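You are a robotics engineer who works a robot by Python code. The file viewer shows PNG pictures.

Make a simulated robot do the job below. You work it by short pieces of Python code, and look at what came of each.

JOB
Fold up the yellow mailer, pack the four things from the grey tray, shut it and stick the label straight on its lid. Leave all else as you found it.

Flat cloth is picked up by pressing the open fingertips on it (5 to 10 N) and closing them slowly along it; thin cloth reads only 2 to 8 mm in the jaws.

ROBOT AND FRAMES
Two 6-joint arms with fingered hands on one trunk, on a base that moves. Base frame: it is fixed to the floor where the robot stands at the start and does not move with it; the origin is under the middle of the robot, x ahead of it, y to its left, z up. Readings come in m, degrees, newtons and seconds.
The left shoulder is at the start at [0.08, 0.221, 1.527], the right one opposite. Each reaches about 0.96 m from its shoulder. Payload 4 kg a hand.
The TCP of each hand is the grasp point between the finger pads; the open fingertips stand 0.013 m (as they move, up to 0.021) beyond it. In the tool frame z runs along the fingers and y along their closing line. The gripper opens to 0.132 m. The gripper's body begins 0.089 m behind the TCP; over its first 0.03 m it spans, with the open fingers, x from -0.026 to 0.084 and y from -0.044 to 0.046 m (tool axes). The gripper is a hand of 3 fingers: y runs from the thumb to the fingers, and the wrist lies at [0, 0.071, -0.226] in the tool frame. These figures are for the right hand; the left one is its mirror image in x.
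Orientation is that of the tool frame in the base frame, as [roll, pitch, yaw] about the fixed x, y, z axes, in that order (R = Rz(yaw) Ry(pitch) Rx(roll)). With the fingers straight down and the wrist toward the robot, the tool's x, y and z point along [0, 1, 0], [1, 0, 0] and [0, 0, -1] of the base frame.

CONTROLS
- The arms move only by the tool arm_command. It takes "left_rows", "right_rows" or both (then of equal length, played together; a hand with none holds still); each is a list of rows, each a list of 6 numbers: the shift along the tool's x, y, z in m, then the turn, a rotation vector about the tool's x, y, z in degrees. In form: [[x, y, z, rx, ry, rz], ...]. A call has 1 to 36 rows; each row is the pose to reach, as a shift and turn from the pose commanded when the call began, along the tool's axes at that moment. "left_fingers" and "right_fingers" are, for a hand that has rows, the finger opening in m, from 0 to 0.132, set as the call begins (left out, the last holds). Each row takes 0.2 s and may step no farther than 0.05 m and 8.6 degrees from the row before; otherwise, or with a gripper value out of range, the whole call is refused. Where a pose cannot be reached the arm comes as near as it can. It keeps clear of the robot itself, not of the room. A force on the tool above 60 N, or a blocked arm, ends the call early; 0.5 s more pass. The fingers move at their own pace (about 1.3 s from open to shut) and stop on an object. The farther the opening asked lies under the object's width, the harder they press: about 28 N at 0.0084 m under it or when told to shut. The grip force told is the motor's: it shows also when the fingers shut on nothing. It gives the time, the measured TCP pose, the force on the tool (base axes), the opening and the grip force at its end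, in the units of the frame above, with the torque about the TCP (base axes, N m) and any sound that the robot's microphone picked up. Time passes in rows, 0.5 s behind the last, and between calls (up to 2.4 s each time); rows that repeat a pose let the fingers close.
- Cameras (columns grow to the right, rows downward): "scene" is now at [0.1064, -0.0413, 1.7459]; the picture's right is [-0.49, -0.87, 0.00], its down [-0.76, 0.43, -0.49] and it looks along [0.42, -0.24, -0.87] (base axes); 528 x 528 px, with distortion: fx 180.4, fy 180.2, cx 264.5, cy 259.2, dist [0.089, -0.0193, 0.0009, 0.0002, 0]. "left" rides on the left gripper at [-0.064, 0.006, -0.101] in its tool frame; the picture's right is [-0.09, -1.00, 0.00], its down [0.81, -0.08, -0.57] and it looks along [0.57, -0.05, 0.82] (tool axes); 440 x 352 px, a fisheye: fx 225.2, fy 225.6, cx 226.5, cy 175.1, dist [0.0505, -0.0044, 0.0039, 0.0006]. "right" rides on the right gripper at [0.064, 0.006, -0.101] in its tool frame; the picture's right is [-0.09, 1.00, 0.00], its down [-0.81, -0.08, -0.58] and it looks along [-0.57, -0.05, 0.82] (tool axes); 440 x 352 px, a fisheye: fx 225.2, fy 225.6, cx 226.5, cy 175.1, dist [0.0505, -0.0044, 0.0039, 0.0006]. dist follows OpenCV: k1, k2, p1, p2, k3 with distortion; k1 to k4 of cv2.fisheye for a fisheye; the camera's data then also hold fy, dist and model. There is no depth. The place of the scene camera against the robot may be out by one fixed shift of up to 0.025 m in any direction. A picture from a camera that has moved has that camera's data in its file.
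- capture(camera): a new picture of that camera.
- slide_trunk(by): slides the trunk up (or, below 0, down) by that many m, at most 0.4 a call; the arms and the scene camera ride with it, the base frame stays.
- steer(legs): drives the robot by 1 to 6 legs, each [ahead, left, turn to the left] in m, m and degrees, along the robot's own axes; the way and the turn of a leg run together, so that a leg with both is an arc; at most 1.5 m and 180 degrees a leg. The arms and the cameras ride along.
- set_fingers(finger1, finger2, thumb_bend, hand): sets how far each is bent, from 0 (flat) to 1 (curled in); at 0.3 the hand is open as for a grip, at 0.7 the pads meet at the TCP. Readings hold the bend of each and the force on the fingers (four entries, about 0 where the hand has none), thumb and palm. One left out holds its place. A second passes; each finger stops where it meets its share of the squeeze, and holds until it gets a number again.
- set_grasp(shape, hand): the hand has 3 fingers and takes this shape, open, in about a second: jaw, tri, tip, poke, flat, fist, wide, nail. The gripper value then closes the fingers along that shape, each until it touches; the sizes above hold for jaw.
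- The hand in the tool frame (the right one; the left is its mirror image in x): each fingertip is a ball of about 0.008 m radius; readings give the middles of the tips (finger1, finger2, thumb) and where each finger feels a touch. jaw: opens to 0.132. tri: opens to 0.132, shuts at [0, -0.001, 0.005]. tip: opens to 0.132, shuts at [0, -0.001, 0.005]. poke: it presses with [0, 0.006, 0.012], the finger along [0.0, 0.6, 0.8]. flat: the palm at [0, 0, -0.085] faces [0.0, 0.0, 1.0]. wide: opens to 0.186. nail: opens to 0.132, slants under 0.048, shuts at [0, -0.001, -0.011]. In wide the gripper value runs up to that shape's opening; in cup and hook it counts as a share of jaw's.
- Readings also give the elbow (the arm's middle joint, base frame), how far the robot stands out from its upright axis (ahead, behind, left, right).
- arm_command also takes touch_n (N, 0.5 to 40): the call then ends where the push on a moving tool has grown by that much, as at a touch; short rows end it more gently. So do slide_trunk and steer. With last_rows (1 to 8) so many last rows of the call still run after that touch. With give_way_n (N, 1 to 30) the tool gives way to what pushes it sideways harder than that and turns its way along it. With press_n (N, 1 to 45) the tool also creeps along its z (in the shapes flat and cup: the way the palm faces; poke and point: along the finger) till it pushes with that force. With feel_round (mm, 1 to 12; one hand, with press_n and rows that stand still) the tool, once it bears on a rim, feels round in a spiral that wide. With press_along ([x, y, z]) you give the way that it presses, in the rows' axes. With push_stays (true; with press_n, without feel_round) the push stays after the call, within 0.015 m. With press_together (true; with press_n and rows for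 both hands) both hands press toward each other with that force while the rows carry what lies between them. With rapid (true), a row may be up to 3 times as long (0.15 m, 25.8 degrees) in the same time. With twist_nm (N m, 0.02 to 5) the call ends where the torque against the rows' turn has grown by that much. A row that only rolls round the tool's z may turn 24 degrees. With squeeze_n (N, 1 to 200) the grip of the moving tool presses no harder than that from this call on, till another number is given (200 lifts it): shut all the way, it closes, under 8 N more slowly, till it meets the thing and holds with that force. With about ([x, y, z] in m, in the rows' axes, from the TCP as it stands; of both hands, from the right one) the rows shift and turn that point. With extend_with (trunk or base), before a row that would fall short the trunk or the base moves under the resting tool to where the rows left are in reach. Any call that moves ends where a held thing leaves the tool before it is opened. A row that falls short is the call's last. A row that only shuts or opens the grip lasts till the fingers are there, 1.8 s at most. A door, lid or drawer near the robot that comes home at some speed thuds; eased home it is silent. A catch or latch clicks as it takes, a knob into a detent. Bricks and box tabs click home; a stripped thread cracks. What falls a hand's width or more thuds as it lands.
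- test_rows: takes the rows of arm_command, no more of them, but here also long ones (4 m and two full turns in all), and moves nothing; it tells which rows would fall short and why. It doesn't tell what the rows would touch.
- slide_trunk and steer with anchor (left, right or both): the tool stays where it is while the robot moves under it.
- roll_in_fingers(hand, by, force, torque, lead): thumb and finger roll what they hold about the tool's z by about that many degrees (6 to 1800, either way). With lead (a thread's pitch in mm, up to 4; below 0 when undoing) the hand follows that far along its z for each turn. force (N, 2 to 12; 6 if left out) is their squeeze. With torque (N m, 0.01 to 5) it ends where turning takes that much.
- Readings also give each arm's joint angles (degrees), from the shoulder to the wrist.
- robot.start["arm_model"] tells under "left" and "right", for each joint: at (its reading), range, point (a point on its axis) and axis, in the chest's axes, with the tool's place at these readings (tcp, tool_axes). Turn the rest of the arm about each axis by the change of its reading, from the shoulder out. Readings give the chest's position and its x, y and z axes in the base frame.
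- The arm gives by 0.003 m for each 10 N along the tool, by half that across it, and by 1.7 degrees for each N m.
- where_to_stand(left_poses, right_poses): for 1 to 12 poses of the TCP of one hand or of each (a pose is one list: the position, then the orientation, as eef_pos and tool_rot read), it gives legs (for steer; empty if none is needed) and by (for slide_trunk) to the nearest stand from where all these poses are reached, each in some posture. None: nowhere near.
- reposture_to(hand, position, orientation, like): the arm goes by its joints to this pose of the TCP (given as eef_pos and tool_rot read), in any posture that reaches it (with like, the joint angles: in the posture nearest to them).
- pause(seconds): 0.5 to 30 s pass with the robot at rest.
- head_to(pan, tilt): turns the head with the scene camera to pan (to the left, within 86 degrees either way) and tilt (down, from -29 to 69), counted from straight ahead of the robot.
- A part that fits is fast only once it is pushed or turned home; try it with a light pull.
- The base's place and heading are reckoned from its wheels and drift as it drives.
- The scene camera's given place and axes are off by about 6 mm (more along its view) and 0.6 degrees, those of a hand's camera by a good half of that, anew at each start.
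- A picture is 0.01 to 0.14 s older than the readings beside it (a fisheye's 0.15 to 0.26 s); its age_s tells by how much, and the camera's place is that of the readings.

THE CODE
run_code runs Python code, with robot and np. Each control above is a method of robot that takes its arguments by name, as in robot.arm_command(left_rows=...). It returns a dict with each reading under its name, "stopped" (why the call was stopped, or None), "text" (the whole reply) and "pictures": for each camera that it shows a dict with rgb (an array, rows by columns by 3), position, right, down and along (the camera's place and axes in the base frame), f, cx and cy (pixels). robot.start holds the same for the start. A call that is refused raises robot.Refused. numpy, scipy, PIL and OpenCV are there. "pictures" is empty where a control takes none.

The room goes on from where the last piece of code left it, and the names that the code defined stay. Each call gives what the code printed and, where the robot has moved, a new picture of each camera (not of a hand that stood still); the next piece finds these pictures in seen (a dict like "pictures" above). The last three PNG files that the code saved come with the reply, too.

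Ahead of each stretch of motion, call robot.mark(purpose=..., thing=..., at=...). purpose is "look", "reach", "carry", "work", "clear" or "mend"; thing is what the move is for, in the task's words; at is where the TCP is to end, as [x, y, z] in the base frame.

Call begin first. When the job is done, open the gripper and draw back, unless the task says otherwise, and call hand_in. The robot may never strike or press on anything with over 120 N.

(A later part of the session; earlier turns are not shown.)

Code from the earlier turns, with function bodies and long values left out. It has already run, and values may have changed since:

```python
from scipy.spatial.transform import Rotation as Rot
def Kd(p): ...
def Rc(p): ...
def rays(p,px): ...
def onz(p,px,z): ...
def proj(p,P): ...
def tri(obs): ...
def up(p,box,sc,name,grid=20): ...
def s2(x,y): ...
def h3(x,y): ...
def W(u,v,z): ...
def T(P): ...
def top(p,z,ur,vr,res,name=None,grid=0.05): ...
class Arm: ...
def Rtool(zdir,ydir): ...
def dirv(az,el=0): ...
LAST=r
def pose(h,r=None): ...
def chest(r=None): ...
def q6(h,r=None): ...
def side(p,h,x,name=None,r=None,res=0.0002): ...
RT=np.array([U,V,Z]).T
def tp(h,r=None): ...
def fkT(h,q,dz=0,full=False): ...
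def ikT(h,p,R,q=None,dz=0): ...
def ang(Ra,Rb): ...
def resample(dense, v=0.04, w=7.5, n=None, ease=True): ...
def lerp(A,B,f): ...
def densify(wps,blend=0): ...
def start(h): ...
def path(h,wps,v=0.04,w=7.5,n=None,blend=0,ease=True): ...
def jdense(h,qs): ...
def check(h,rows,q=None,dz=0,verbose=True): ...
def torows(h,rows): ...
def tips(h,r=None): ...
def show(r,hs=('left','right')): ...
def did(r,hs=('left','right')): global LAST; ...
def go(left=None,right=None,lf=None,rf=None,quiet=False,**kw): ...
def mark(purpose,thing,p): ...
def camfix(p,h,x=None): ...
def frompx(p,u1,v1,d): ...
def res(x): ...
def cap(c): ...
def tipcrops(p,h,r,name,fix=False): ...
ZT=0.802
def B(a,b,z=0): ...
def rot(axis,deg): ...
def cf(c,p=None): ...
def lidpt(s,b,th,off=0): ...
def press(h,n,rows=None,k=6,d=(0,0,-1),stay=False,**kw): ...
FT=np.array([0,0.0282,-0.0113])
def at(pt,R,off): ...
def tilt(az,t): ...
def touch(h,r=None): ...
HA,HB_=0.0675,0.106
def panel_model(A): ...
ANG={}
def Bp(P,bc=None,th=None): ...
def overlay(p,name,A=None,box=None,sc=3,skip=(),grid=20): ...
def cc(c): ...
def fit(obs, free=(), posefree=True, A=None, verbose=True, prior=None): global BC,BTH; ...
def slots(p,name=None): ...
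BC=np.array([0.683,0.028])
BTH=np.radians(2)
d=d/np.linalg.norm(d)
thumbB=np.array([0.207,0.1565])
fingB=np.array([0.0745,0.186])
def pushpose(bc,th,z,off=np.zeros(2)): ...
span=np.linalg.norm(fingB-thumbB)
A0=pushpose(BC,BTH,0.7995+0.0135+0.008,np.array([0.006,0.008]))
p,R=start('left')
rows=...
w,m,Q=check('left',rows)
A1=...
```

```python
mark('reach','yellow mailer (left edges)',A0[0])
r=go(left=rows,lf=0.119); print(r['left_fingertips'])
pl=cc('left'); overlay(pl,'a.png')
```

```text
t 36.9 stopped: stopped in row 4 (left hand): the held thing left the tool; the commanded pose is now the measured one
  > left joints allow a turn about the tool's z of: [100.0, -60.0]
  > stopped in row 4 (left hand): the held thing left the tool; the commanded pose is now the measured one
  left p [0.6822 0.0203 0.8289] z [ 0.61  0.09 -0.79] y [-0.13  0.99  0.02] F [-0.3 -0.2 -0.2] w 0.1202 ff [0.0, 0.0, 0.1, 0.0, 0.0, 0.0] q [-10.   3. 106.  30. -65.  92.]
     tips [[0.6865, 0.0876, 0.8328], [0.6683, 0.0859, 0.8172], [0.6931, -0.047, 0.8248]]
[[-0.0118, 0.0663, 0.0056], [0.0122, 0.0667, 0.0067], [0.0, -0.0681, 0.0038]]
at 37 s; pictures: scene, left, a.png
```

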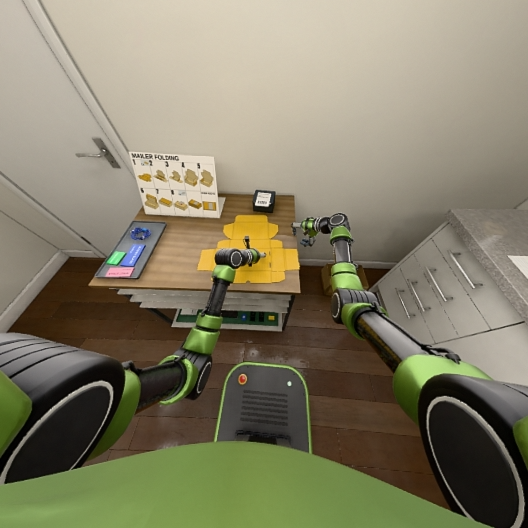

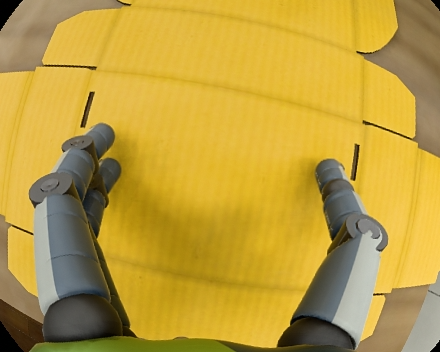

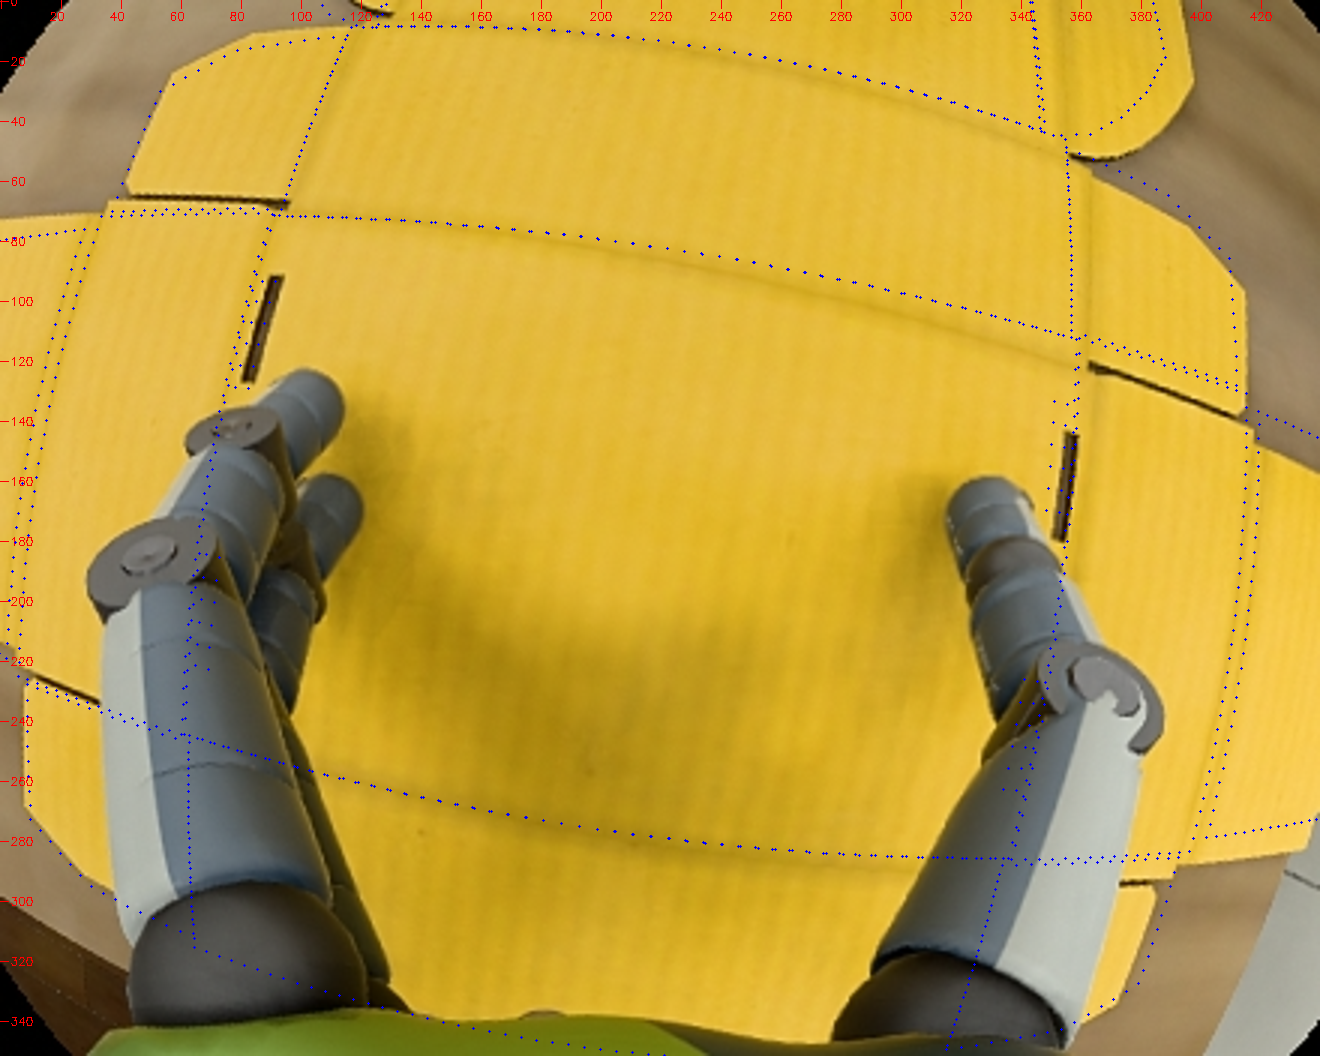

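```python
fit(slots(pl))
A0=pushpose(BC,BTH,0.7995+0.0135+0.008,np.array([0.006,0.008]))
p,R=start('left')
rows=path('left',[(p+[0.01,0.02,0.025],lerp((p,R),A0,.15)[1]),(A0[0]+[-0.03,-0.02,0.035],lerp((p,R),A0,.85)[1]),(A0[0]+[0,0,0.015],A0[1]),A0],blend=5)
check('left',rows)
r=go(left=rows); print(r['left_fingertips'])
pl=cc('left'); overlay(pl,'a.png')
print((tips('left')-B(0,0))@rot([0,0,1],np.degrees(BTH)))
```

```text
slotR1 [ 0.7116 -0.0799  0.802 ] 56
slotL1 [0.7093 0.1251 0.802 ] 57
BC [0.6754 0.0222] th 0.63 {} res [-1.  -0.1  1.   0.3]
left rows 12 err 0.0000 margin 13 jump 10 q end [  8.  38.  60.  14. -60. 159.]
t 39.9 stopped: None
  > left joints allow a turn about the tool's z of: [70.0, -10.0]
  left p [0.8231 0.2013 0.8236] z [ 0.01 -0.   -1.  ] y [-0.98  0.22 -0.01] F [ 0.7 -0.2 -0.3] w 0.1199 ff [0.0, 0.1, 0.0, 0.0, 0.0, 0.0] q [  8.  38.  61.  14. -60. 158.]
     tips [[0.7585, 0.227, 0.818], [0.7553, 0.2039, 0.8181], [0.8907, 0.1866, 0.8197]]
[[-0.0112, 0.0687, 0.0051], [0.0121, 0.0668, 0.0051], [-0.0003, -0.0691, 0.0044]]
[[0.0854 0.2039 0.016 ]
 [0.082  0.1808 0.0161]
 [0.2171 0.162  0.0177]]
at 40 s; pictures: scene, left, a.png
```

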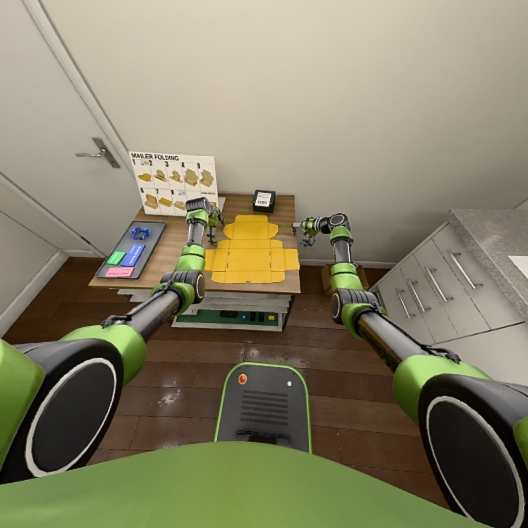

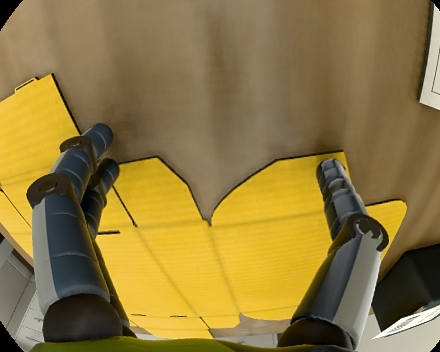

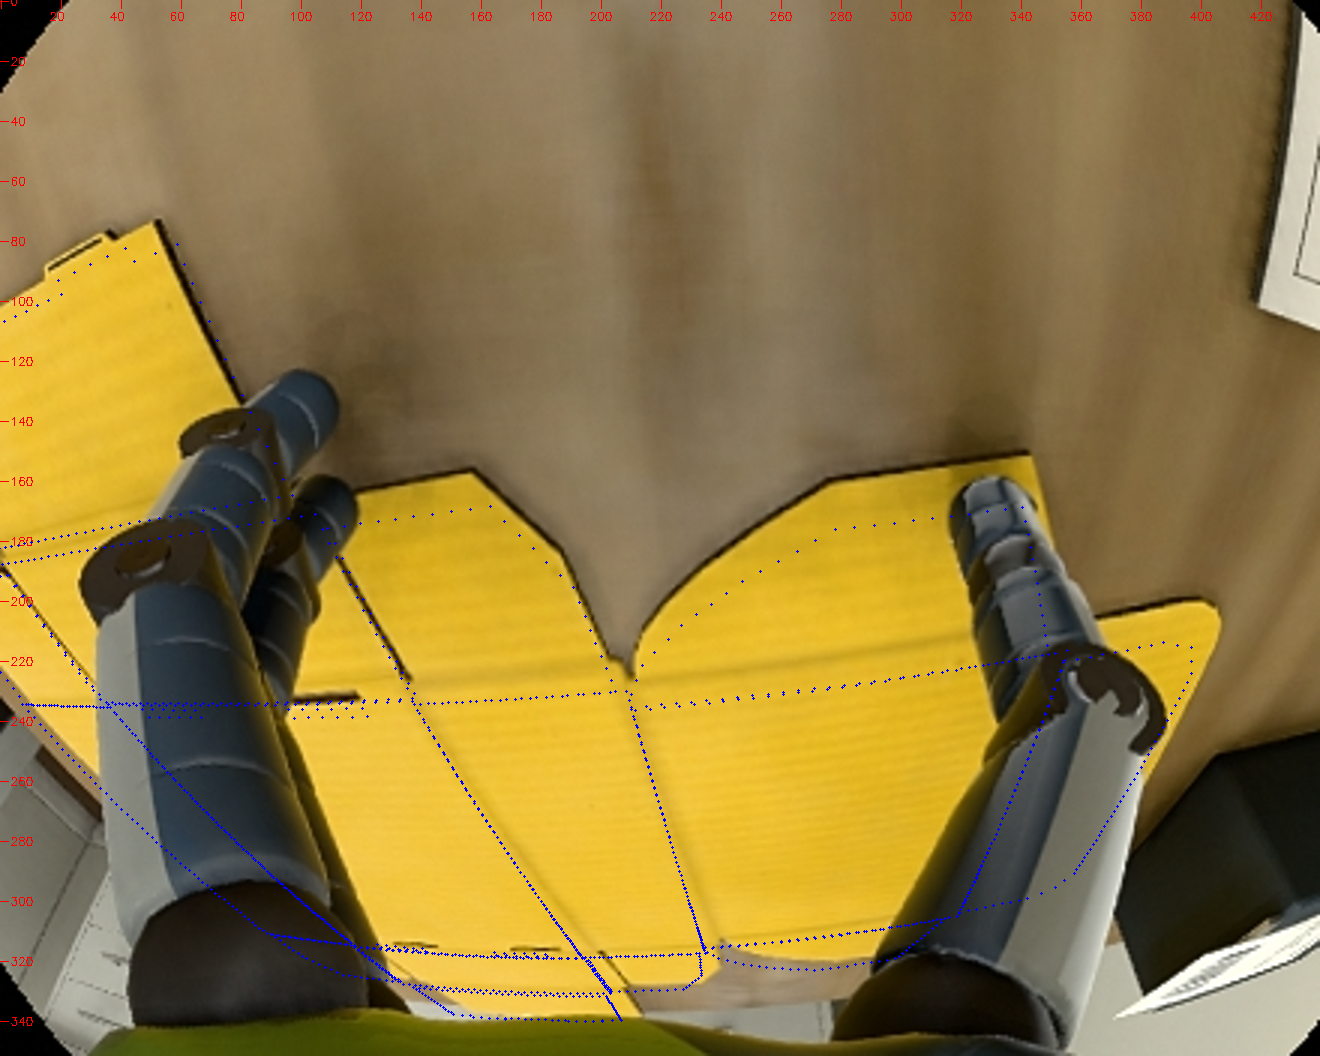

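```python
fit([(pl,'wingL',5,h3(829,480)),(pl,'wingL',6,h3(1031,457)),(pl,'bearL',2,h3(472,471)),(pl,'bearL',3,h3(560,552)),(pl,'inL',1,h3(155,222)),(pl,'back',0,h3(408,680))])
overlay(pl,'a.png')
top(pl,ZT,(0.68,1.02),(0.0,0.3),0.00033,'b.png',0.02)
print((tips('left')-B(0,0))@rot([0,0,1],np.degrees(BTH)))
```

```text
BC [0.6809 0.0272] th 3.01 {} res [ 0.8  0.9 -0.7 -0.9 -0.1 -0.   0.7  0.8 -1.4 -1.6  0.   2.2]
[[0.088  0.1954 0.016 ]
 [0.0836 0.1725 0.0161]
 [0.2178 0.1481 0.0177]]
at 40 s; pictures: a.png, b.png
```

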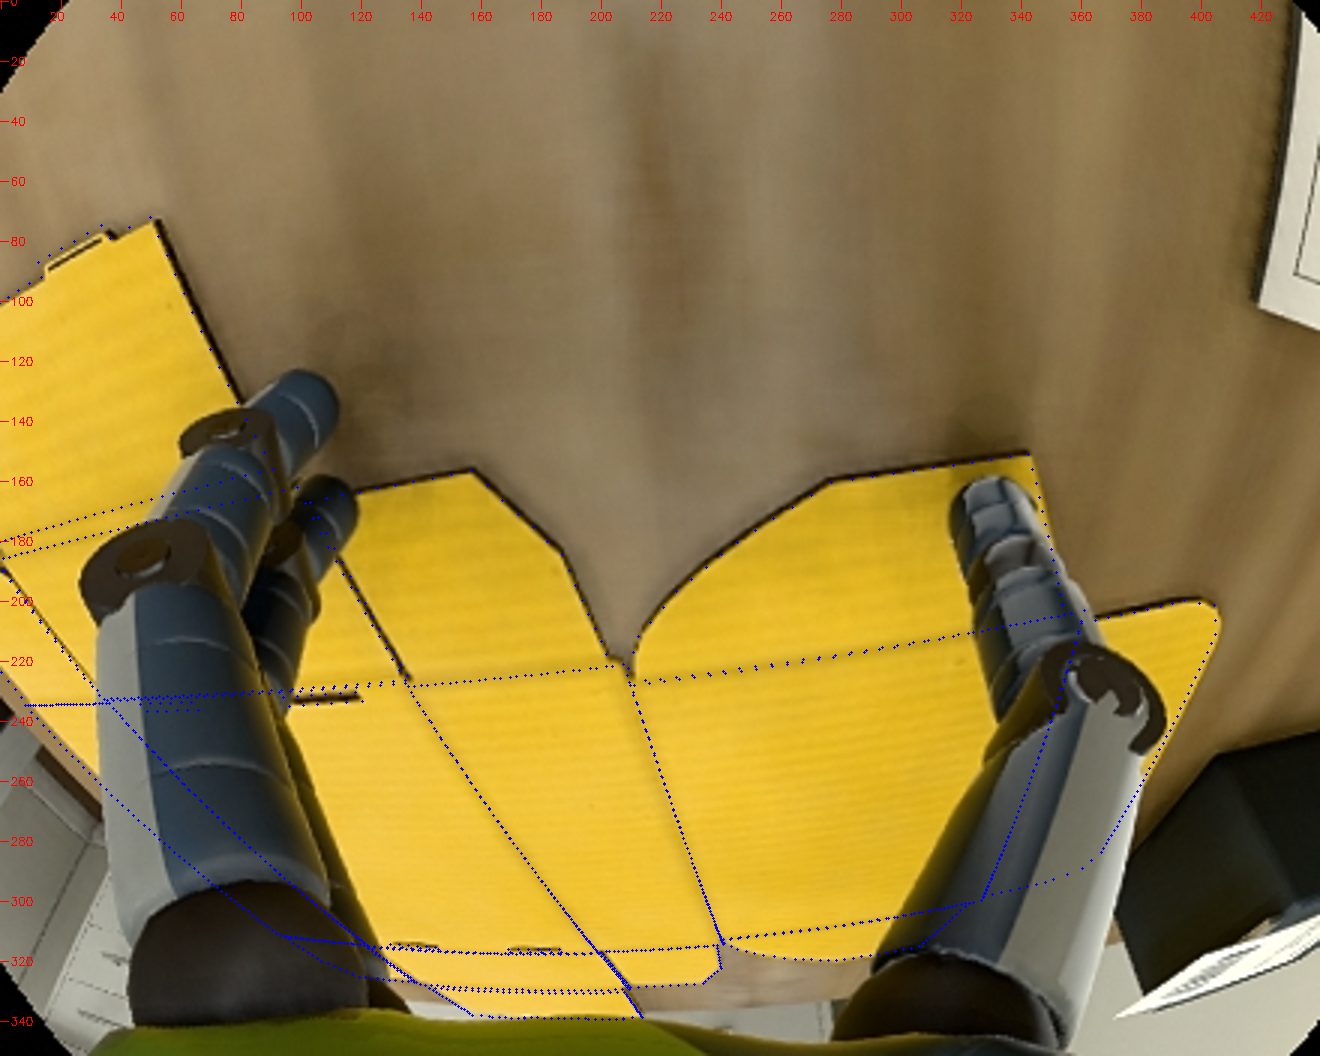

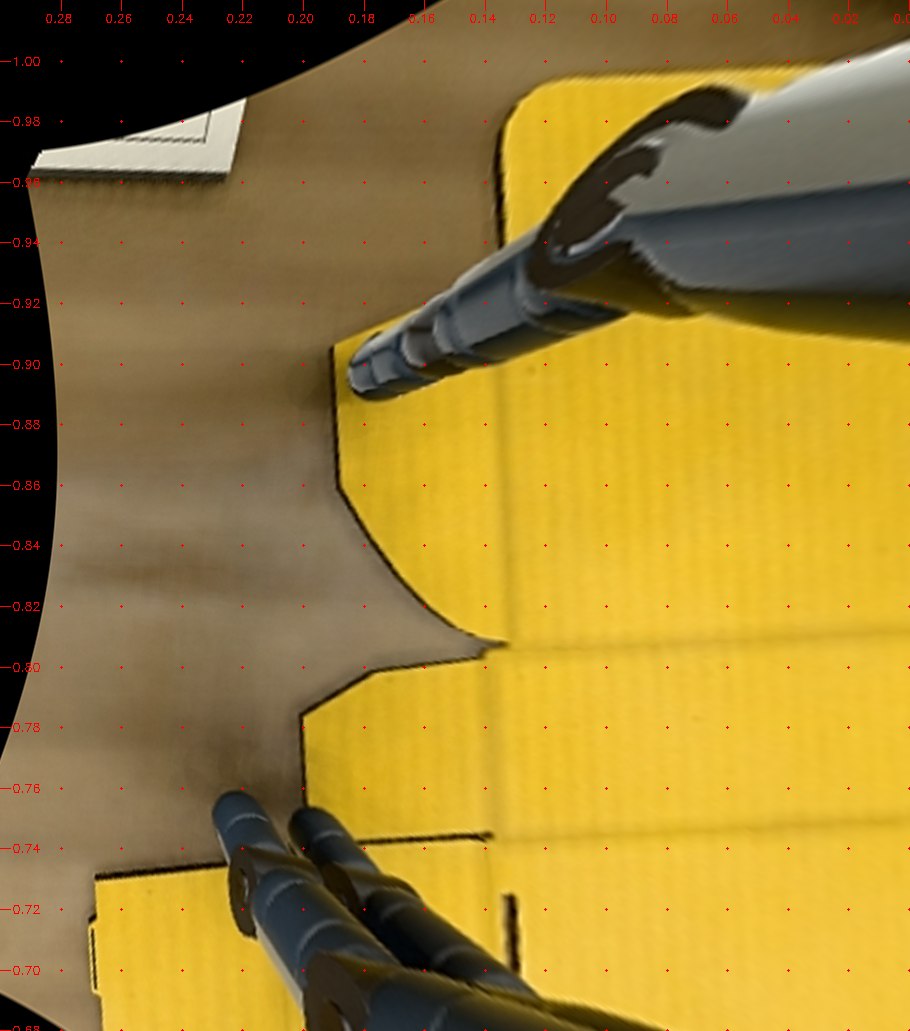

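```python
A0=pushpose(BC,BTH,0.7995+0.0135+0.009,np.array([0.006,0.008])); A0b=(A0[0]-[0,0,0.008],A0[1])
mark('reach','yellow mailer (left edges)',A0b[0])
rows=path('left',[A0,A0b],v=0.008,blend=1)
r=press('left',2.5,rows+[rows[-1]]*2); print(touch('left'))
zz=tp('left')[0][2]
A1=pushpose([0.617,-0.086],np.radians(-2.5),zz); S0=start('left')
Am=lerp(S0,A1,0.3)
mark('carry','yellow mailer (slide to the bench corner)',A1[0])
r=press('left',2.5,path('left',[Am],v=0.008)); print(touch('left'))
```

```text
t 41.7 stopped: None
  > left joints allow a turn about the tool's z of: [70.0, -10.0]
  left p [0.8174 0.2145 0.8117] z [-0.    0.01 -1.  ] y [-0.99  0.17  0.  ] F [ 0.2 -1.1  4.7] w 0.1193 ff [0.5, 2.0, 0.1, 0.1, 1.3, 0.0] q [  9.  37.  60.  12. -59. 160.]
     tips [[0.7516, 0.2372, 0.8068], [0.7481, 0.214, 0.8068], [0.8856, 0.2032, 0.8072]]
[([0.7514, 0.2361, 0.7992], [-0.0101, 0.0687, 0.0127]), ([0.7447, 0.2138, 0.7999], [0.013, 0.0716, 0.0119]), ([0.8856, 0.2033, 0.7996], [-0.0004, -0.0691, 0.012])]
t 43.8 stopped: None
  > left joints allow a turn about the tool's z of: [80.0, 0.0]
  left p [0.8006 0.1727 0.8119] z [-0.01  0.01 -1.  ] y [-0.98  0.19  0.01] F [-0.4  1.9  3.8] w 0.118 ff [0.9, 0.7, 0.0, 0.0, 2.0, 0.0] q [  5.  33.  67.  10. -62. 164.]
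     tips [[0.7367, 0.1969, 0.8076], [0.732, 0.1742, 0.8075], [0.8684, 0.1598, 0.807]]
[([0.7322, 0.195, 0.801], [-0.0088, 0.0713, 0.0115]), ([0.7283, 0.1731, 0.7998], [0.0135, 0.0709, 0.0125]), ([0.869, 0.1584, 0.7998], [0.001, -0.07, 0.0116])]
at 44 s; pictures: scene, left
```

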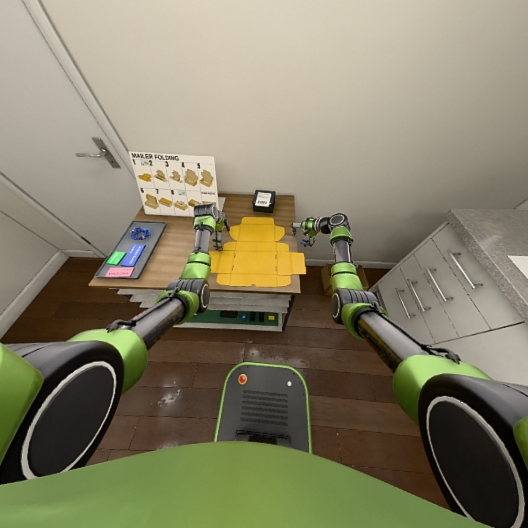

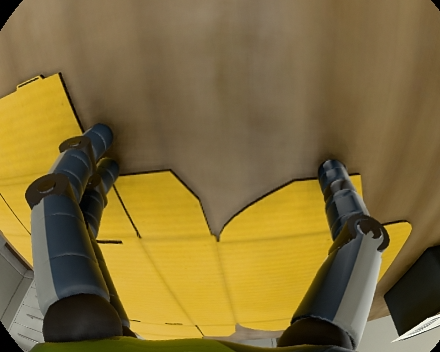

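```python
pl=cc('left')
def follow(h,prev):
    global BC,BTH
    p0,R0=prev; p1,R1=tp(h); dth=Rot.from_matrix(R1@R0.T).as_rotvec()[2]
    BC=(p1+rot([0,0,1],np.degrees(dth))@(np.r_[BC,p0[2]]-p0))[:2]; BTH+=dth
follow('left',pushpose(BC,BTH,zz)); print(BC,np.degrees(BTH))
overlay(pl,'a.png')
```

```text
[ 0.6645 -0.0023] 1.5534590533086579
at 44 s; pictures: a.png
```

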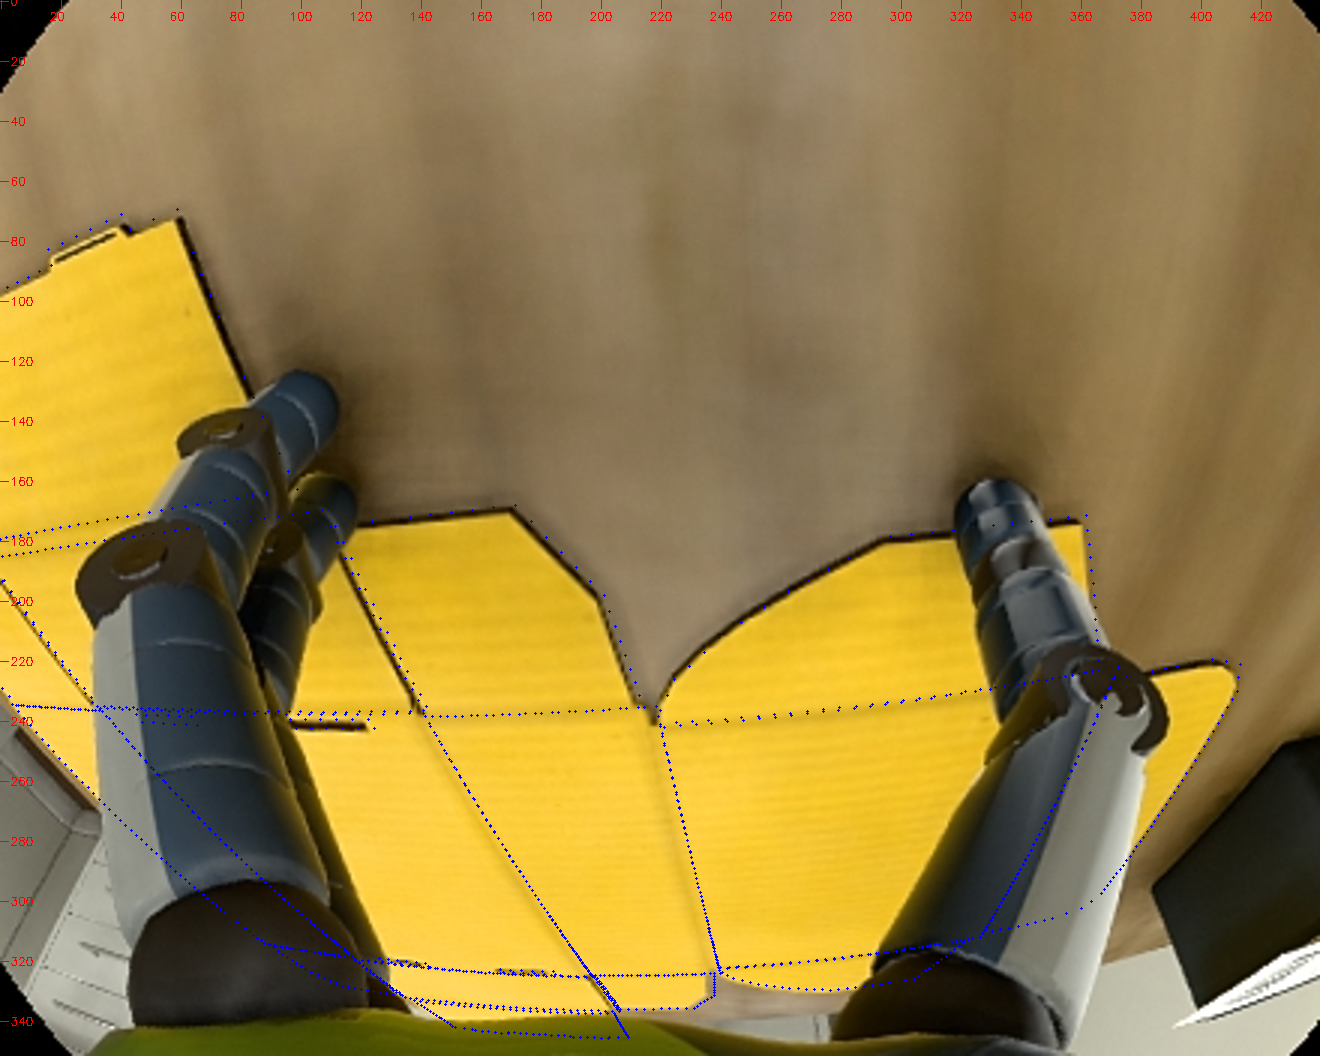

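```python
prev=tp('left')
rows=path('left',[A1],v=0.012); check('left',rows)
r=press('left',2.0,rows); follow('left',prev); print(BC,np.degrees(BTH))
```

```text
left rows 10 err 0.0000 margin 2 jump 1 q end [ -4.  28.  76.   7. -64. 170.]
t 46.3 stopped: None
  > left joints allow a turn about the tool's z of: [120.0, 0.0]
  left p [0.7658 0.0797 0.813 ] z [ 0. -0. -1.] y [-0.97  0.26 -0.  ] F [-0.4  1.4  1. ] w 0.1184 ff [0.1, 1.9, 0.1, 0.1, 0.2, 0.0] q [ -4.  27.  77.   7. -64. 170.]
     tips [[0.7031, 0.1086, 0.8083], [0.6975, 0.086, 0.8081], [0.8326, 0.0621, 0.8087]]
[ 0.6178 -0.0854] -2.4482243317703998
at 46 s; pictures: scene, left
```

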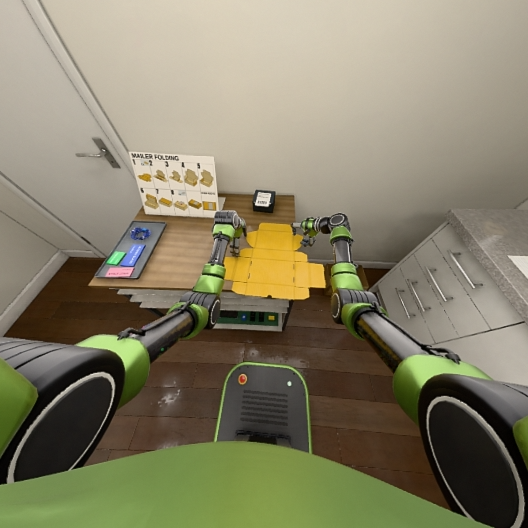

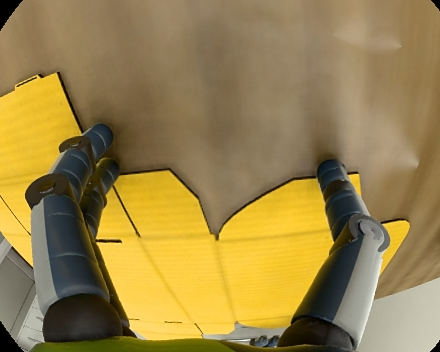

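```python
pl=cc('left');pr=cc('right')
overlay(pl,'a.png');overlay(pr,'b.png'); top(pr,ZT,(0.5,0.98),(-0.36,0.0),0.0005,'c.png')
```

```text
at 46 s; pictures: a.png, b.png, c.png
```

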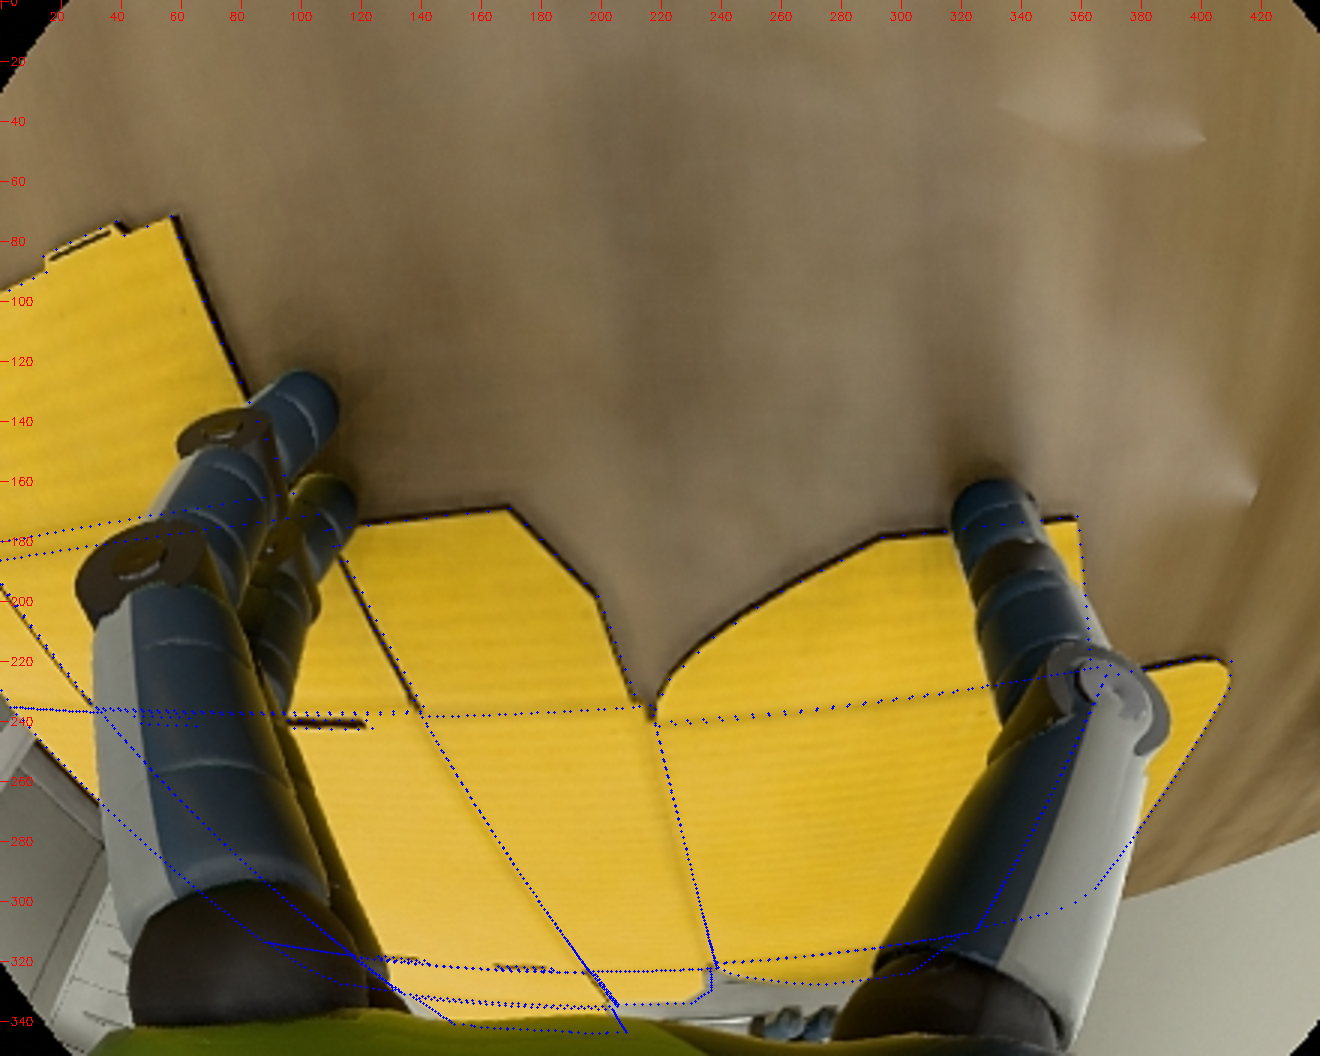

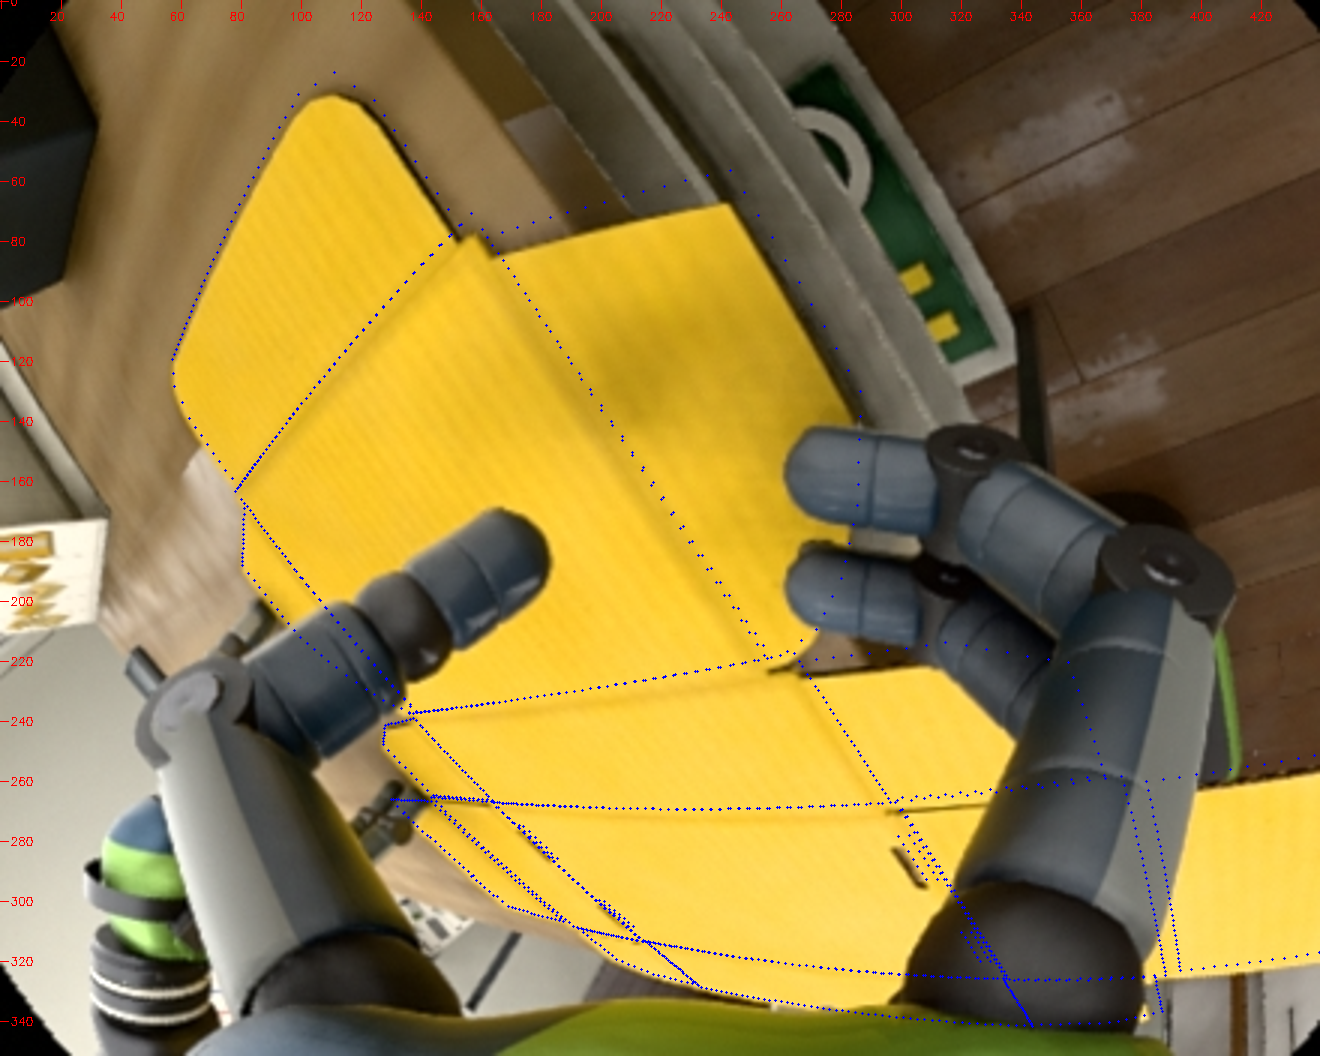

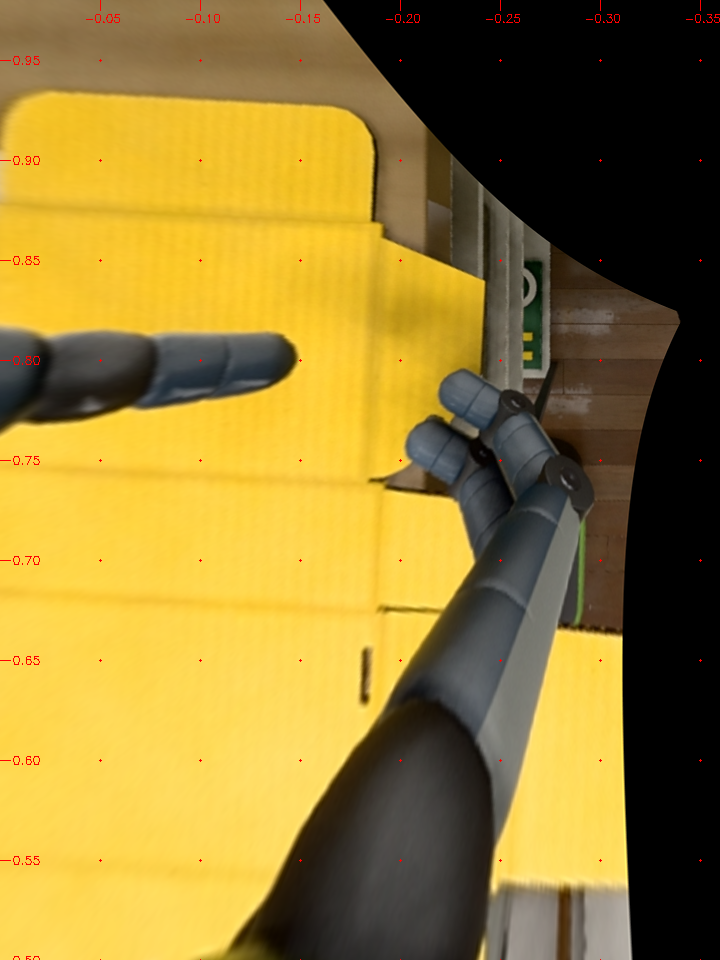

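```python
def RB(): return rot([0,0,1],np.degrees(BTH))
OFF={'right':np.array([-0.004,0.001,0]),'left':np.zeros(3)}   # where each arm finds the blank, against the model
def Bw(h,P): return Bp(P)[0]+OFF[h]
def backpt(s,b,th,off):
    t=np.radians(th); return np.array([HA+s*np.cos(t)+off*np.sin(t),b,-0.00125+s*np.sin(t)-off*np.cos(t)])
def hook(th,b=-0.117,s=0.128,k=0.65,az=80,t=45):
    R=RB()@rot([0,1,0],-k*max(th,0))@tilt(az,t); return at(Bw('right',backpt(s,b,th,0.0105)),R,FT)
for az,t,k in ((80,45,.65),(70,45,.65),(75,40,.75),(75,40,.6)):
    q=q6('right');s=''
    for th in (0,20,50,80,100,120):
        q,e=ikT('right',*hook(th,az=az,t=t,k=k),q); s+=' %s%s'%(q.round().astype(int).tolist(),'!' if e>1e-3 else '')
    print(az,t,k,s)
```

```text
80 45 0.65  [7, 45, 26, 86, -84, 72]! [7, 41, 37, 88, -85, 66] [8, 25, 70, 91, -86, 63] [9, 12, 89, 94, -87, 49] [10, 3, 96, 97, -90, 35] [11, -3, 96, 99, -93, 17]
70 45 0.65  [6, 51, 12, 92, -75, 63] [7, 33, 50, 91, -75, 71] [7, 20, 75, 95, -77, 63] [8, 8, 89, 101, -80, 46] [9, 1, 93, 105, -84, 31] [10, -4, 92, 108, -91, 13]
75 40 0.75  [6, 60, 2, 87, -76, 58]! [7, 124, 2, 104, -74, -172]! [10, 124, 2, 105, -108, -172]! [12, 124, 2, 75, -111, -172]! [13, 124, 2, 65, -97, -172]! [15, 124, 2, 64, -92, -172]!
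75 40 0.6  [6, 60, 2, 87, -76, 58]! [7, 124, 2, 103, -73, -172]! [10, 124, 2, 104, -105, -172]! [11, 124, 2, 75, -111, -172]! [12, 124, 2, 64, -94, -172]! [14, 124, 2, 64, -84, -172]!
at 46 s; pictures: none, as the robot has not moved
```

```python
def hook(th,b=-0.117,s=0.127,az=72,t=45,low=0):
    R=RB()@rot([0,1,0],-(14+0.58*max(th,0)))@tilt(az,t); return at(Bw('right',backpt(s,b,th,0.0125))-[0,0,low],R,FT)
q=q6('right')
for th in (0,20,50,80,100,120):
    q,e=ikT('right',*hook(th),q); print(th,q.round(),round(e,4),hook(th)[0])
H0=hook(0,b=-0.139,low=0.006); Ha=hook(0,b=-0.172,low=0.006); Hb=hook(0,b=-0.176,low=-0.03)
tl=np.array(LAST['right_fingertips']); print(H0[0]+tl@H0[1].T, Ha[0]+tl@Ha[1].T)
rr=path('right',[Hb,Ha,H0],v=0.015,w=5,blend=3); check('right',rr)
for p,R in rr: print((p+tl@R.T).round(3).tolist())
RH=RB()@rot([1,0,0],3.2)@Rtool(dirv(0,-45),[0,1,0])
HL=at(B(-0.004,0.014,0.008+0.006),RH,np.array([0.006,0,0.0045]))
p,R=start('left')
rl=path('left',[(p+[0,0.004,0.03],R),(HL[0]+[0,0.01,0.04],lerp((p,R),HL,.9)[1]),HL],blend=4); check('left',rl)
print(min((p+np.array(LAST['left_fingertips'])@R.T)[:,2].min() for p,R in rl[1:]))
```

```text
0 [  7.  41.  29.  94. -78.  56.] 0.0 [ 0.8098 -0.1833  0.8019]
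20 [  7.  31.  51.  95. -78.  56.] 0.0 [ 0.8035 -0.183   0.8469]
50 [  8.  20.  72.  98. -80.  49.] 0.0 [ 0.7667 -0.1814  0.9046]
80 [  9.   9.  86. 103. -83.  36.] 0.0 [ 0.7056 -0.1788  0.9371]
100 [ 10.   2.  90. 105. -88.  22.] 0.0 [ 0.659  -0.1768  0.9399]
120 [ 10.  -3.  90. 107. -93.   6.] 0.0 [ 0.6139 -0.1749  0.9269]
[[ 0.8132 -0.2352  0.7851]
 [ 0.791  -0.2268  0.7793]
 [ 0.806  -0.1941  0.8249]] [[ 0.8118 -0.2682  0.7851]
 [ 0.7896 -0.2597  0.7793]
 [ 0.8046 -0.2271  0.8249]]
right rows 12 err 0.0010 margin 13 jump 14 q end [  9.  45.  20.  94. -80.  51.]
[[0.797, -0.247, 0.825], [0.776, -0.234, 0.824], [0.813, -0.197, 0.85]]
[[0.799, -0.251, 0.824], [0.778, -0.239, 0.823], [0.812, -0.202, 0.852]]
[[0.802, -0.255, 0.823], [0.78, -0.244, 0.821], [0.81, -0.208, 0.854]]
[[0.804, -0.26, 0.822], [0.782, -0.249, 0.82], [0.809, -0.213, 0.856]]
[[0.806, -0.264, 0.822], [0.784, -0.254, 0.818], [0.807, -0.219, 0.858]]
[[0.809, -0.268, 0.821], [0.787, -0.259, 0.817], [0.806, -0.225, 0.859]]
[[0.811, -0.271, 0.819], [0.789, -0.263, 0.814], [0.805, -0.23, 0.859]]
[[0.812, -0.27, 0.805], [0.79, -0.262, 0.799], [0.804, -0.229, 0.845]]
[[0.812, -0.269, 0.79], [0.79, -0.26, 0.785], [0.805, -0.227, 0.83]]
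[[0.812, -0.257, 0.785], [0.79, -0.248, 0.779], [0.805, -0.216, 0.825]]
[[0.813, -0.242, 0.785], [0.791, -0.234, 0.779], [0.806, -0.201, 0.825]]
[[0.813, -0.235, 0.785], [0.791, -0.227, 0.779], [0.806, -0.194, 0.825]]
left rows 14 err 0.0000 margin 2 jump 9 q end [-25.  -5. 111.  24. -56.  91.]
0.8156081087512376
at 46 s; pictures: none, as the robot has not moved
```

```python
def hook(th,b=-0.117,s=0.123,az=70,t=45,low=0):
    R=RB()@rot([0,1,0],-(19+0.54*max(th,0)))@tilt(az,t); return at(Bw('right',backpt(s,b,th,0.0135))-[0,0,low],R,FT)
H0=hook(0,b=-0.141,low=0.005); Ha=hook(0,b=-0.172,low=0.005); Hb=hook(0,b=-0.176,low=-0.03)
rr=path('right',[Hb,Ha,H0],v=0.015,w=5,blend=3,n=14); check('right',rr); print(H0[0]+tl@H0[1].T)
mark('reach','yellow mailer base and lid wing',H0[0])
r=go(rl,rr)
mark('work','yellow mailer base (hold down)',HL[0]-[0,0,0.006])
r=press('left',12,k=5,stay=True); print(touch('left'))
```

```text
right rows 14 err 0.0000 margin 27 jump 6 q end [  9.  37.  32.  96. -79.  51.]
[[ 0.8087 -0.2375  0.786 ]
 [ 0.7874 -0.2282  0.7784]
 [ 0.7994 -0.1963  0.8254]]
t 49.7 stopped: None
  > left joints allow a turn about the tool's z of: [290.0, -40.0]
  > right joints allow a turn about the tool's z of: [80.0, -10.0]
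  left p [ 0.6153 -0.0705  0.8215] z [ 0.72  0.   -0.7 ] y [0.05 1.   0.05] F [-0.2  0.2 -0.5] w 0.1184 ff [0.0, 0.1, 0.1, 0.0, 0.0, 0.0] q [-24.  -6. 111.  25. -55.  90.]
     tips [[0.6296, -0.005, 0.83], [0.6138, -0.0023, 0.8134], [0.6154, -0.1395, 0.815]]
  right p [ 0.8047 -0.2072  0.7963] z [ 0.49  0.64 -0.59] y [-0.03 -0.66 -0.75] F [ 0.6 -0.7 -0.6] w 0.0398 ff [0.0, 0.1, 0.1, 0.0, 0.1, 0.1] q [  9.  38.  31.  96. -79.  50.]
     tips [[0.8089, -0.2372, 0.7856], [0.7876, -0.2279, 0.7781], [0.7999, -0.196, 0.825]]
t 50.9 stopped: None
  > left joints allow a turn about the tool's z of: [290.0, -40.0]
  left p [ 0.6144 -0.0715  0.8197] z [ 0.72  0.   -0.69] y [0.05 1.   0.06] F [ 0.3  0.  13. ] w 0.1176 ff [0.0, 7.4, 0.0, 0.0, 5.7, 0.0] q [-24.  -6. 110.  25. -54.  89.]
     tips [[0.629, -0.0061, 0.8287], [0.6142, -0.0026, 0.8107], [0.6142, -0.1389, 0.813]]
[None, ([0.6172, 0.0041, 0.8035], [0.0156, 0.0746, 0.0134]), ([0.6147, -0.1466, 0.8038], [0.0053, -0.0758, 0.0111])]
at 51 s; pictures: scene, right, left
```

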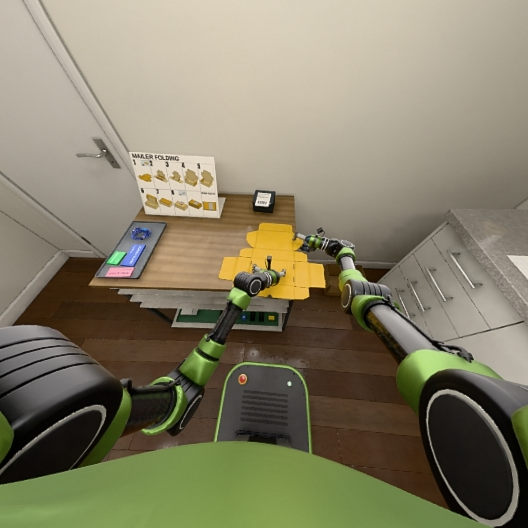

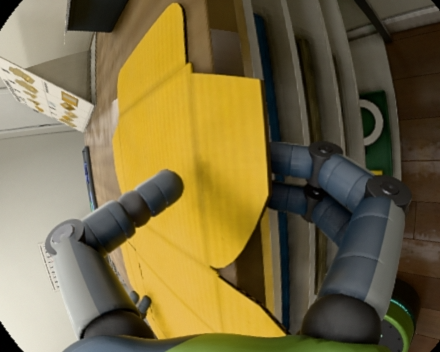

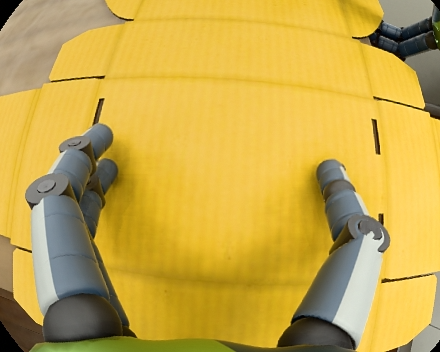

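```python
p,R=start('right')
wps=[(p+[0,0.003,0.008],R),(p+[0,0.004,0.024],R),(p+[0,0.010,0.034],R),hook(14,b=-0.122),hook(18,b=-0.117)]
rows=path('right',wps,v=0.008,w=4,blend=1)
for a,b in rows: print((a+tl@b.T).round(3).tolist())
mark('work','back wall and lid of the yellow mailer',hook(110)[0])
r=go(right=rows); print(touch('right'),r['left_wrist_force'])
```

```text
[[0.807, -0.236, 0.789], [0.786, -0.227, 0.782], [0.798, -0.195, 0.829]]
[[0.807, -0.234, 0.796], [0.786, -0.225, 0.789], [0.798, -0.193, 0.836]]
[[0.807, -0.234, 0.804], [0.786, -0.225, 0.796], [0.798, -0.193, 0.843]]
[[0.807, -0.232, 0.811], [0.786, -0.223, 0.803], [0.798, -0.191, 0.85]]
[[0.807, -0.229, 0.817], [0.786, -0.219, 0.81], [0.798, -0.187, 0.857]]
[[0.808, -0.224, 0.821], [0.787, -0.215, 0.812], [0.797, -0.183, 0.86]]
[[0.808, -0.219, 0.822], [0.788, -0.21, 0.812], [0.795, -0.178, 0.86]]
[[0.808, -0.215, 0.828], [0.788, -0.206, 0.817], [0.792, -0.174, 0.865]]
[[0.807, -0.213, 0.831], [0.787, -0.204, 0.82], [0.791, -0.172, 0.868]]
t 53.4 stopped: None
  > right joints allow a turn about the tool's z of: [80.0, -250.0]
  right p [ 0.8015 -0.183   0.842 ] z [ 0.59  0.64 -0.5 ] y [ 0.1  -0.67 -0.74] F [ 0.7 -1.3 -0.9] w 0.0402 ff [2.2, 0.0, 0.0, 0.0, 0.1, 0.0] q [  7.  29.  50.  98. -77.  51.]
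     tips [[0.8077, -0.2136, 0.8315], [0.7878, -0.2038, 0.8212], [0.7917, -0.1717, 0.8694]]
[([0.8052, -0.2127, 0.8364], [0.0118, 0.0243, -0.014]), None, None] [-1.1, 2.5, 11.9]
at 53 s; pictures: scene, right, left
```

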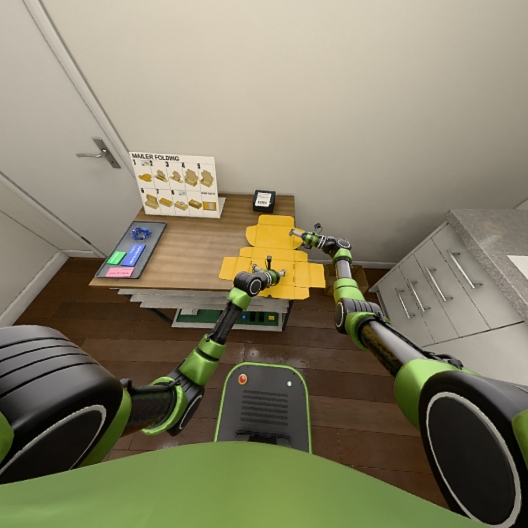

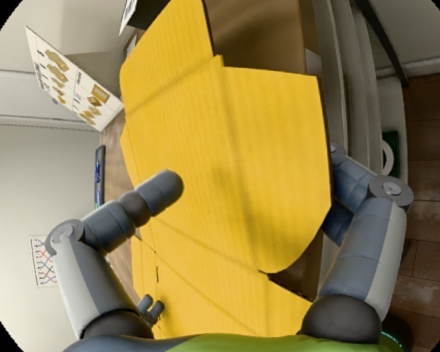

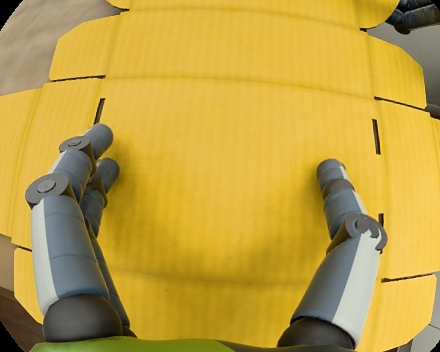

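```python
pl=cc('left');pr=cc('right')
fit(slots(pl))
ANG.update(back=10,lid=10,wingR=5)
def shifted(p,h):
    q=dict(p); q['position']=p['position']-RT@OFF[h]; return q
overlay(shifted(pr,'right'),'a.png');overlay(pl,'b.png')
```

```text
slotR1 [ 0.6456 -0.19    0.802 ] 56
BC [ 0.6173 -0.0863] th -3.78 {} res [-0. -0.]
at 53 s; pictures: a.png, b.png
```

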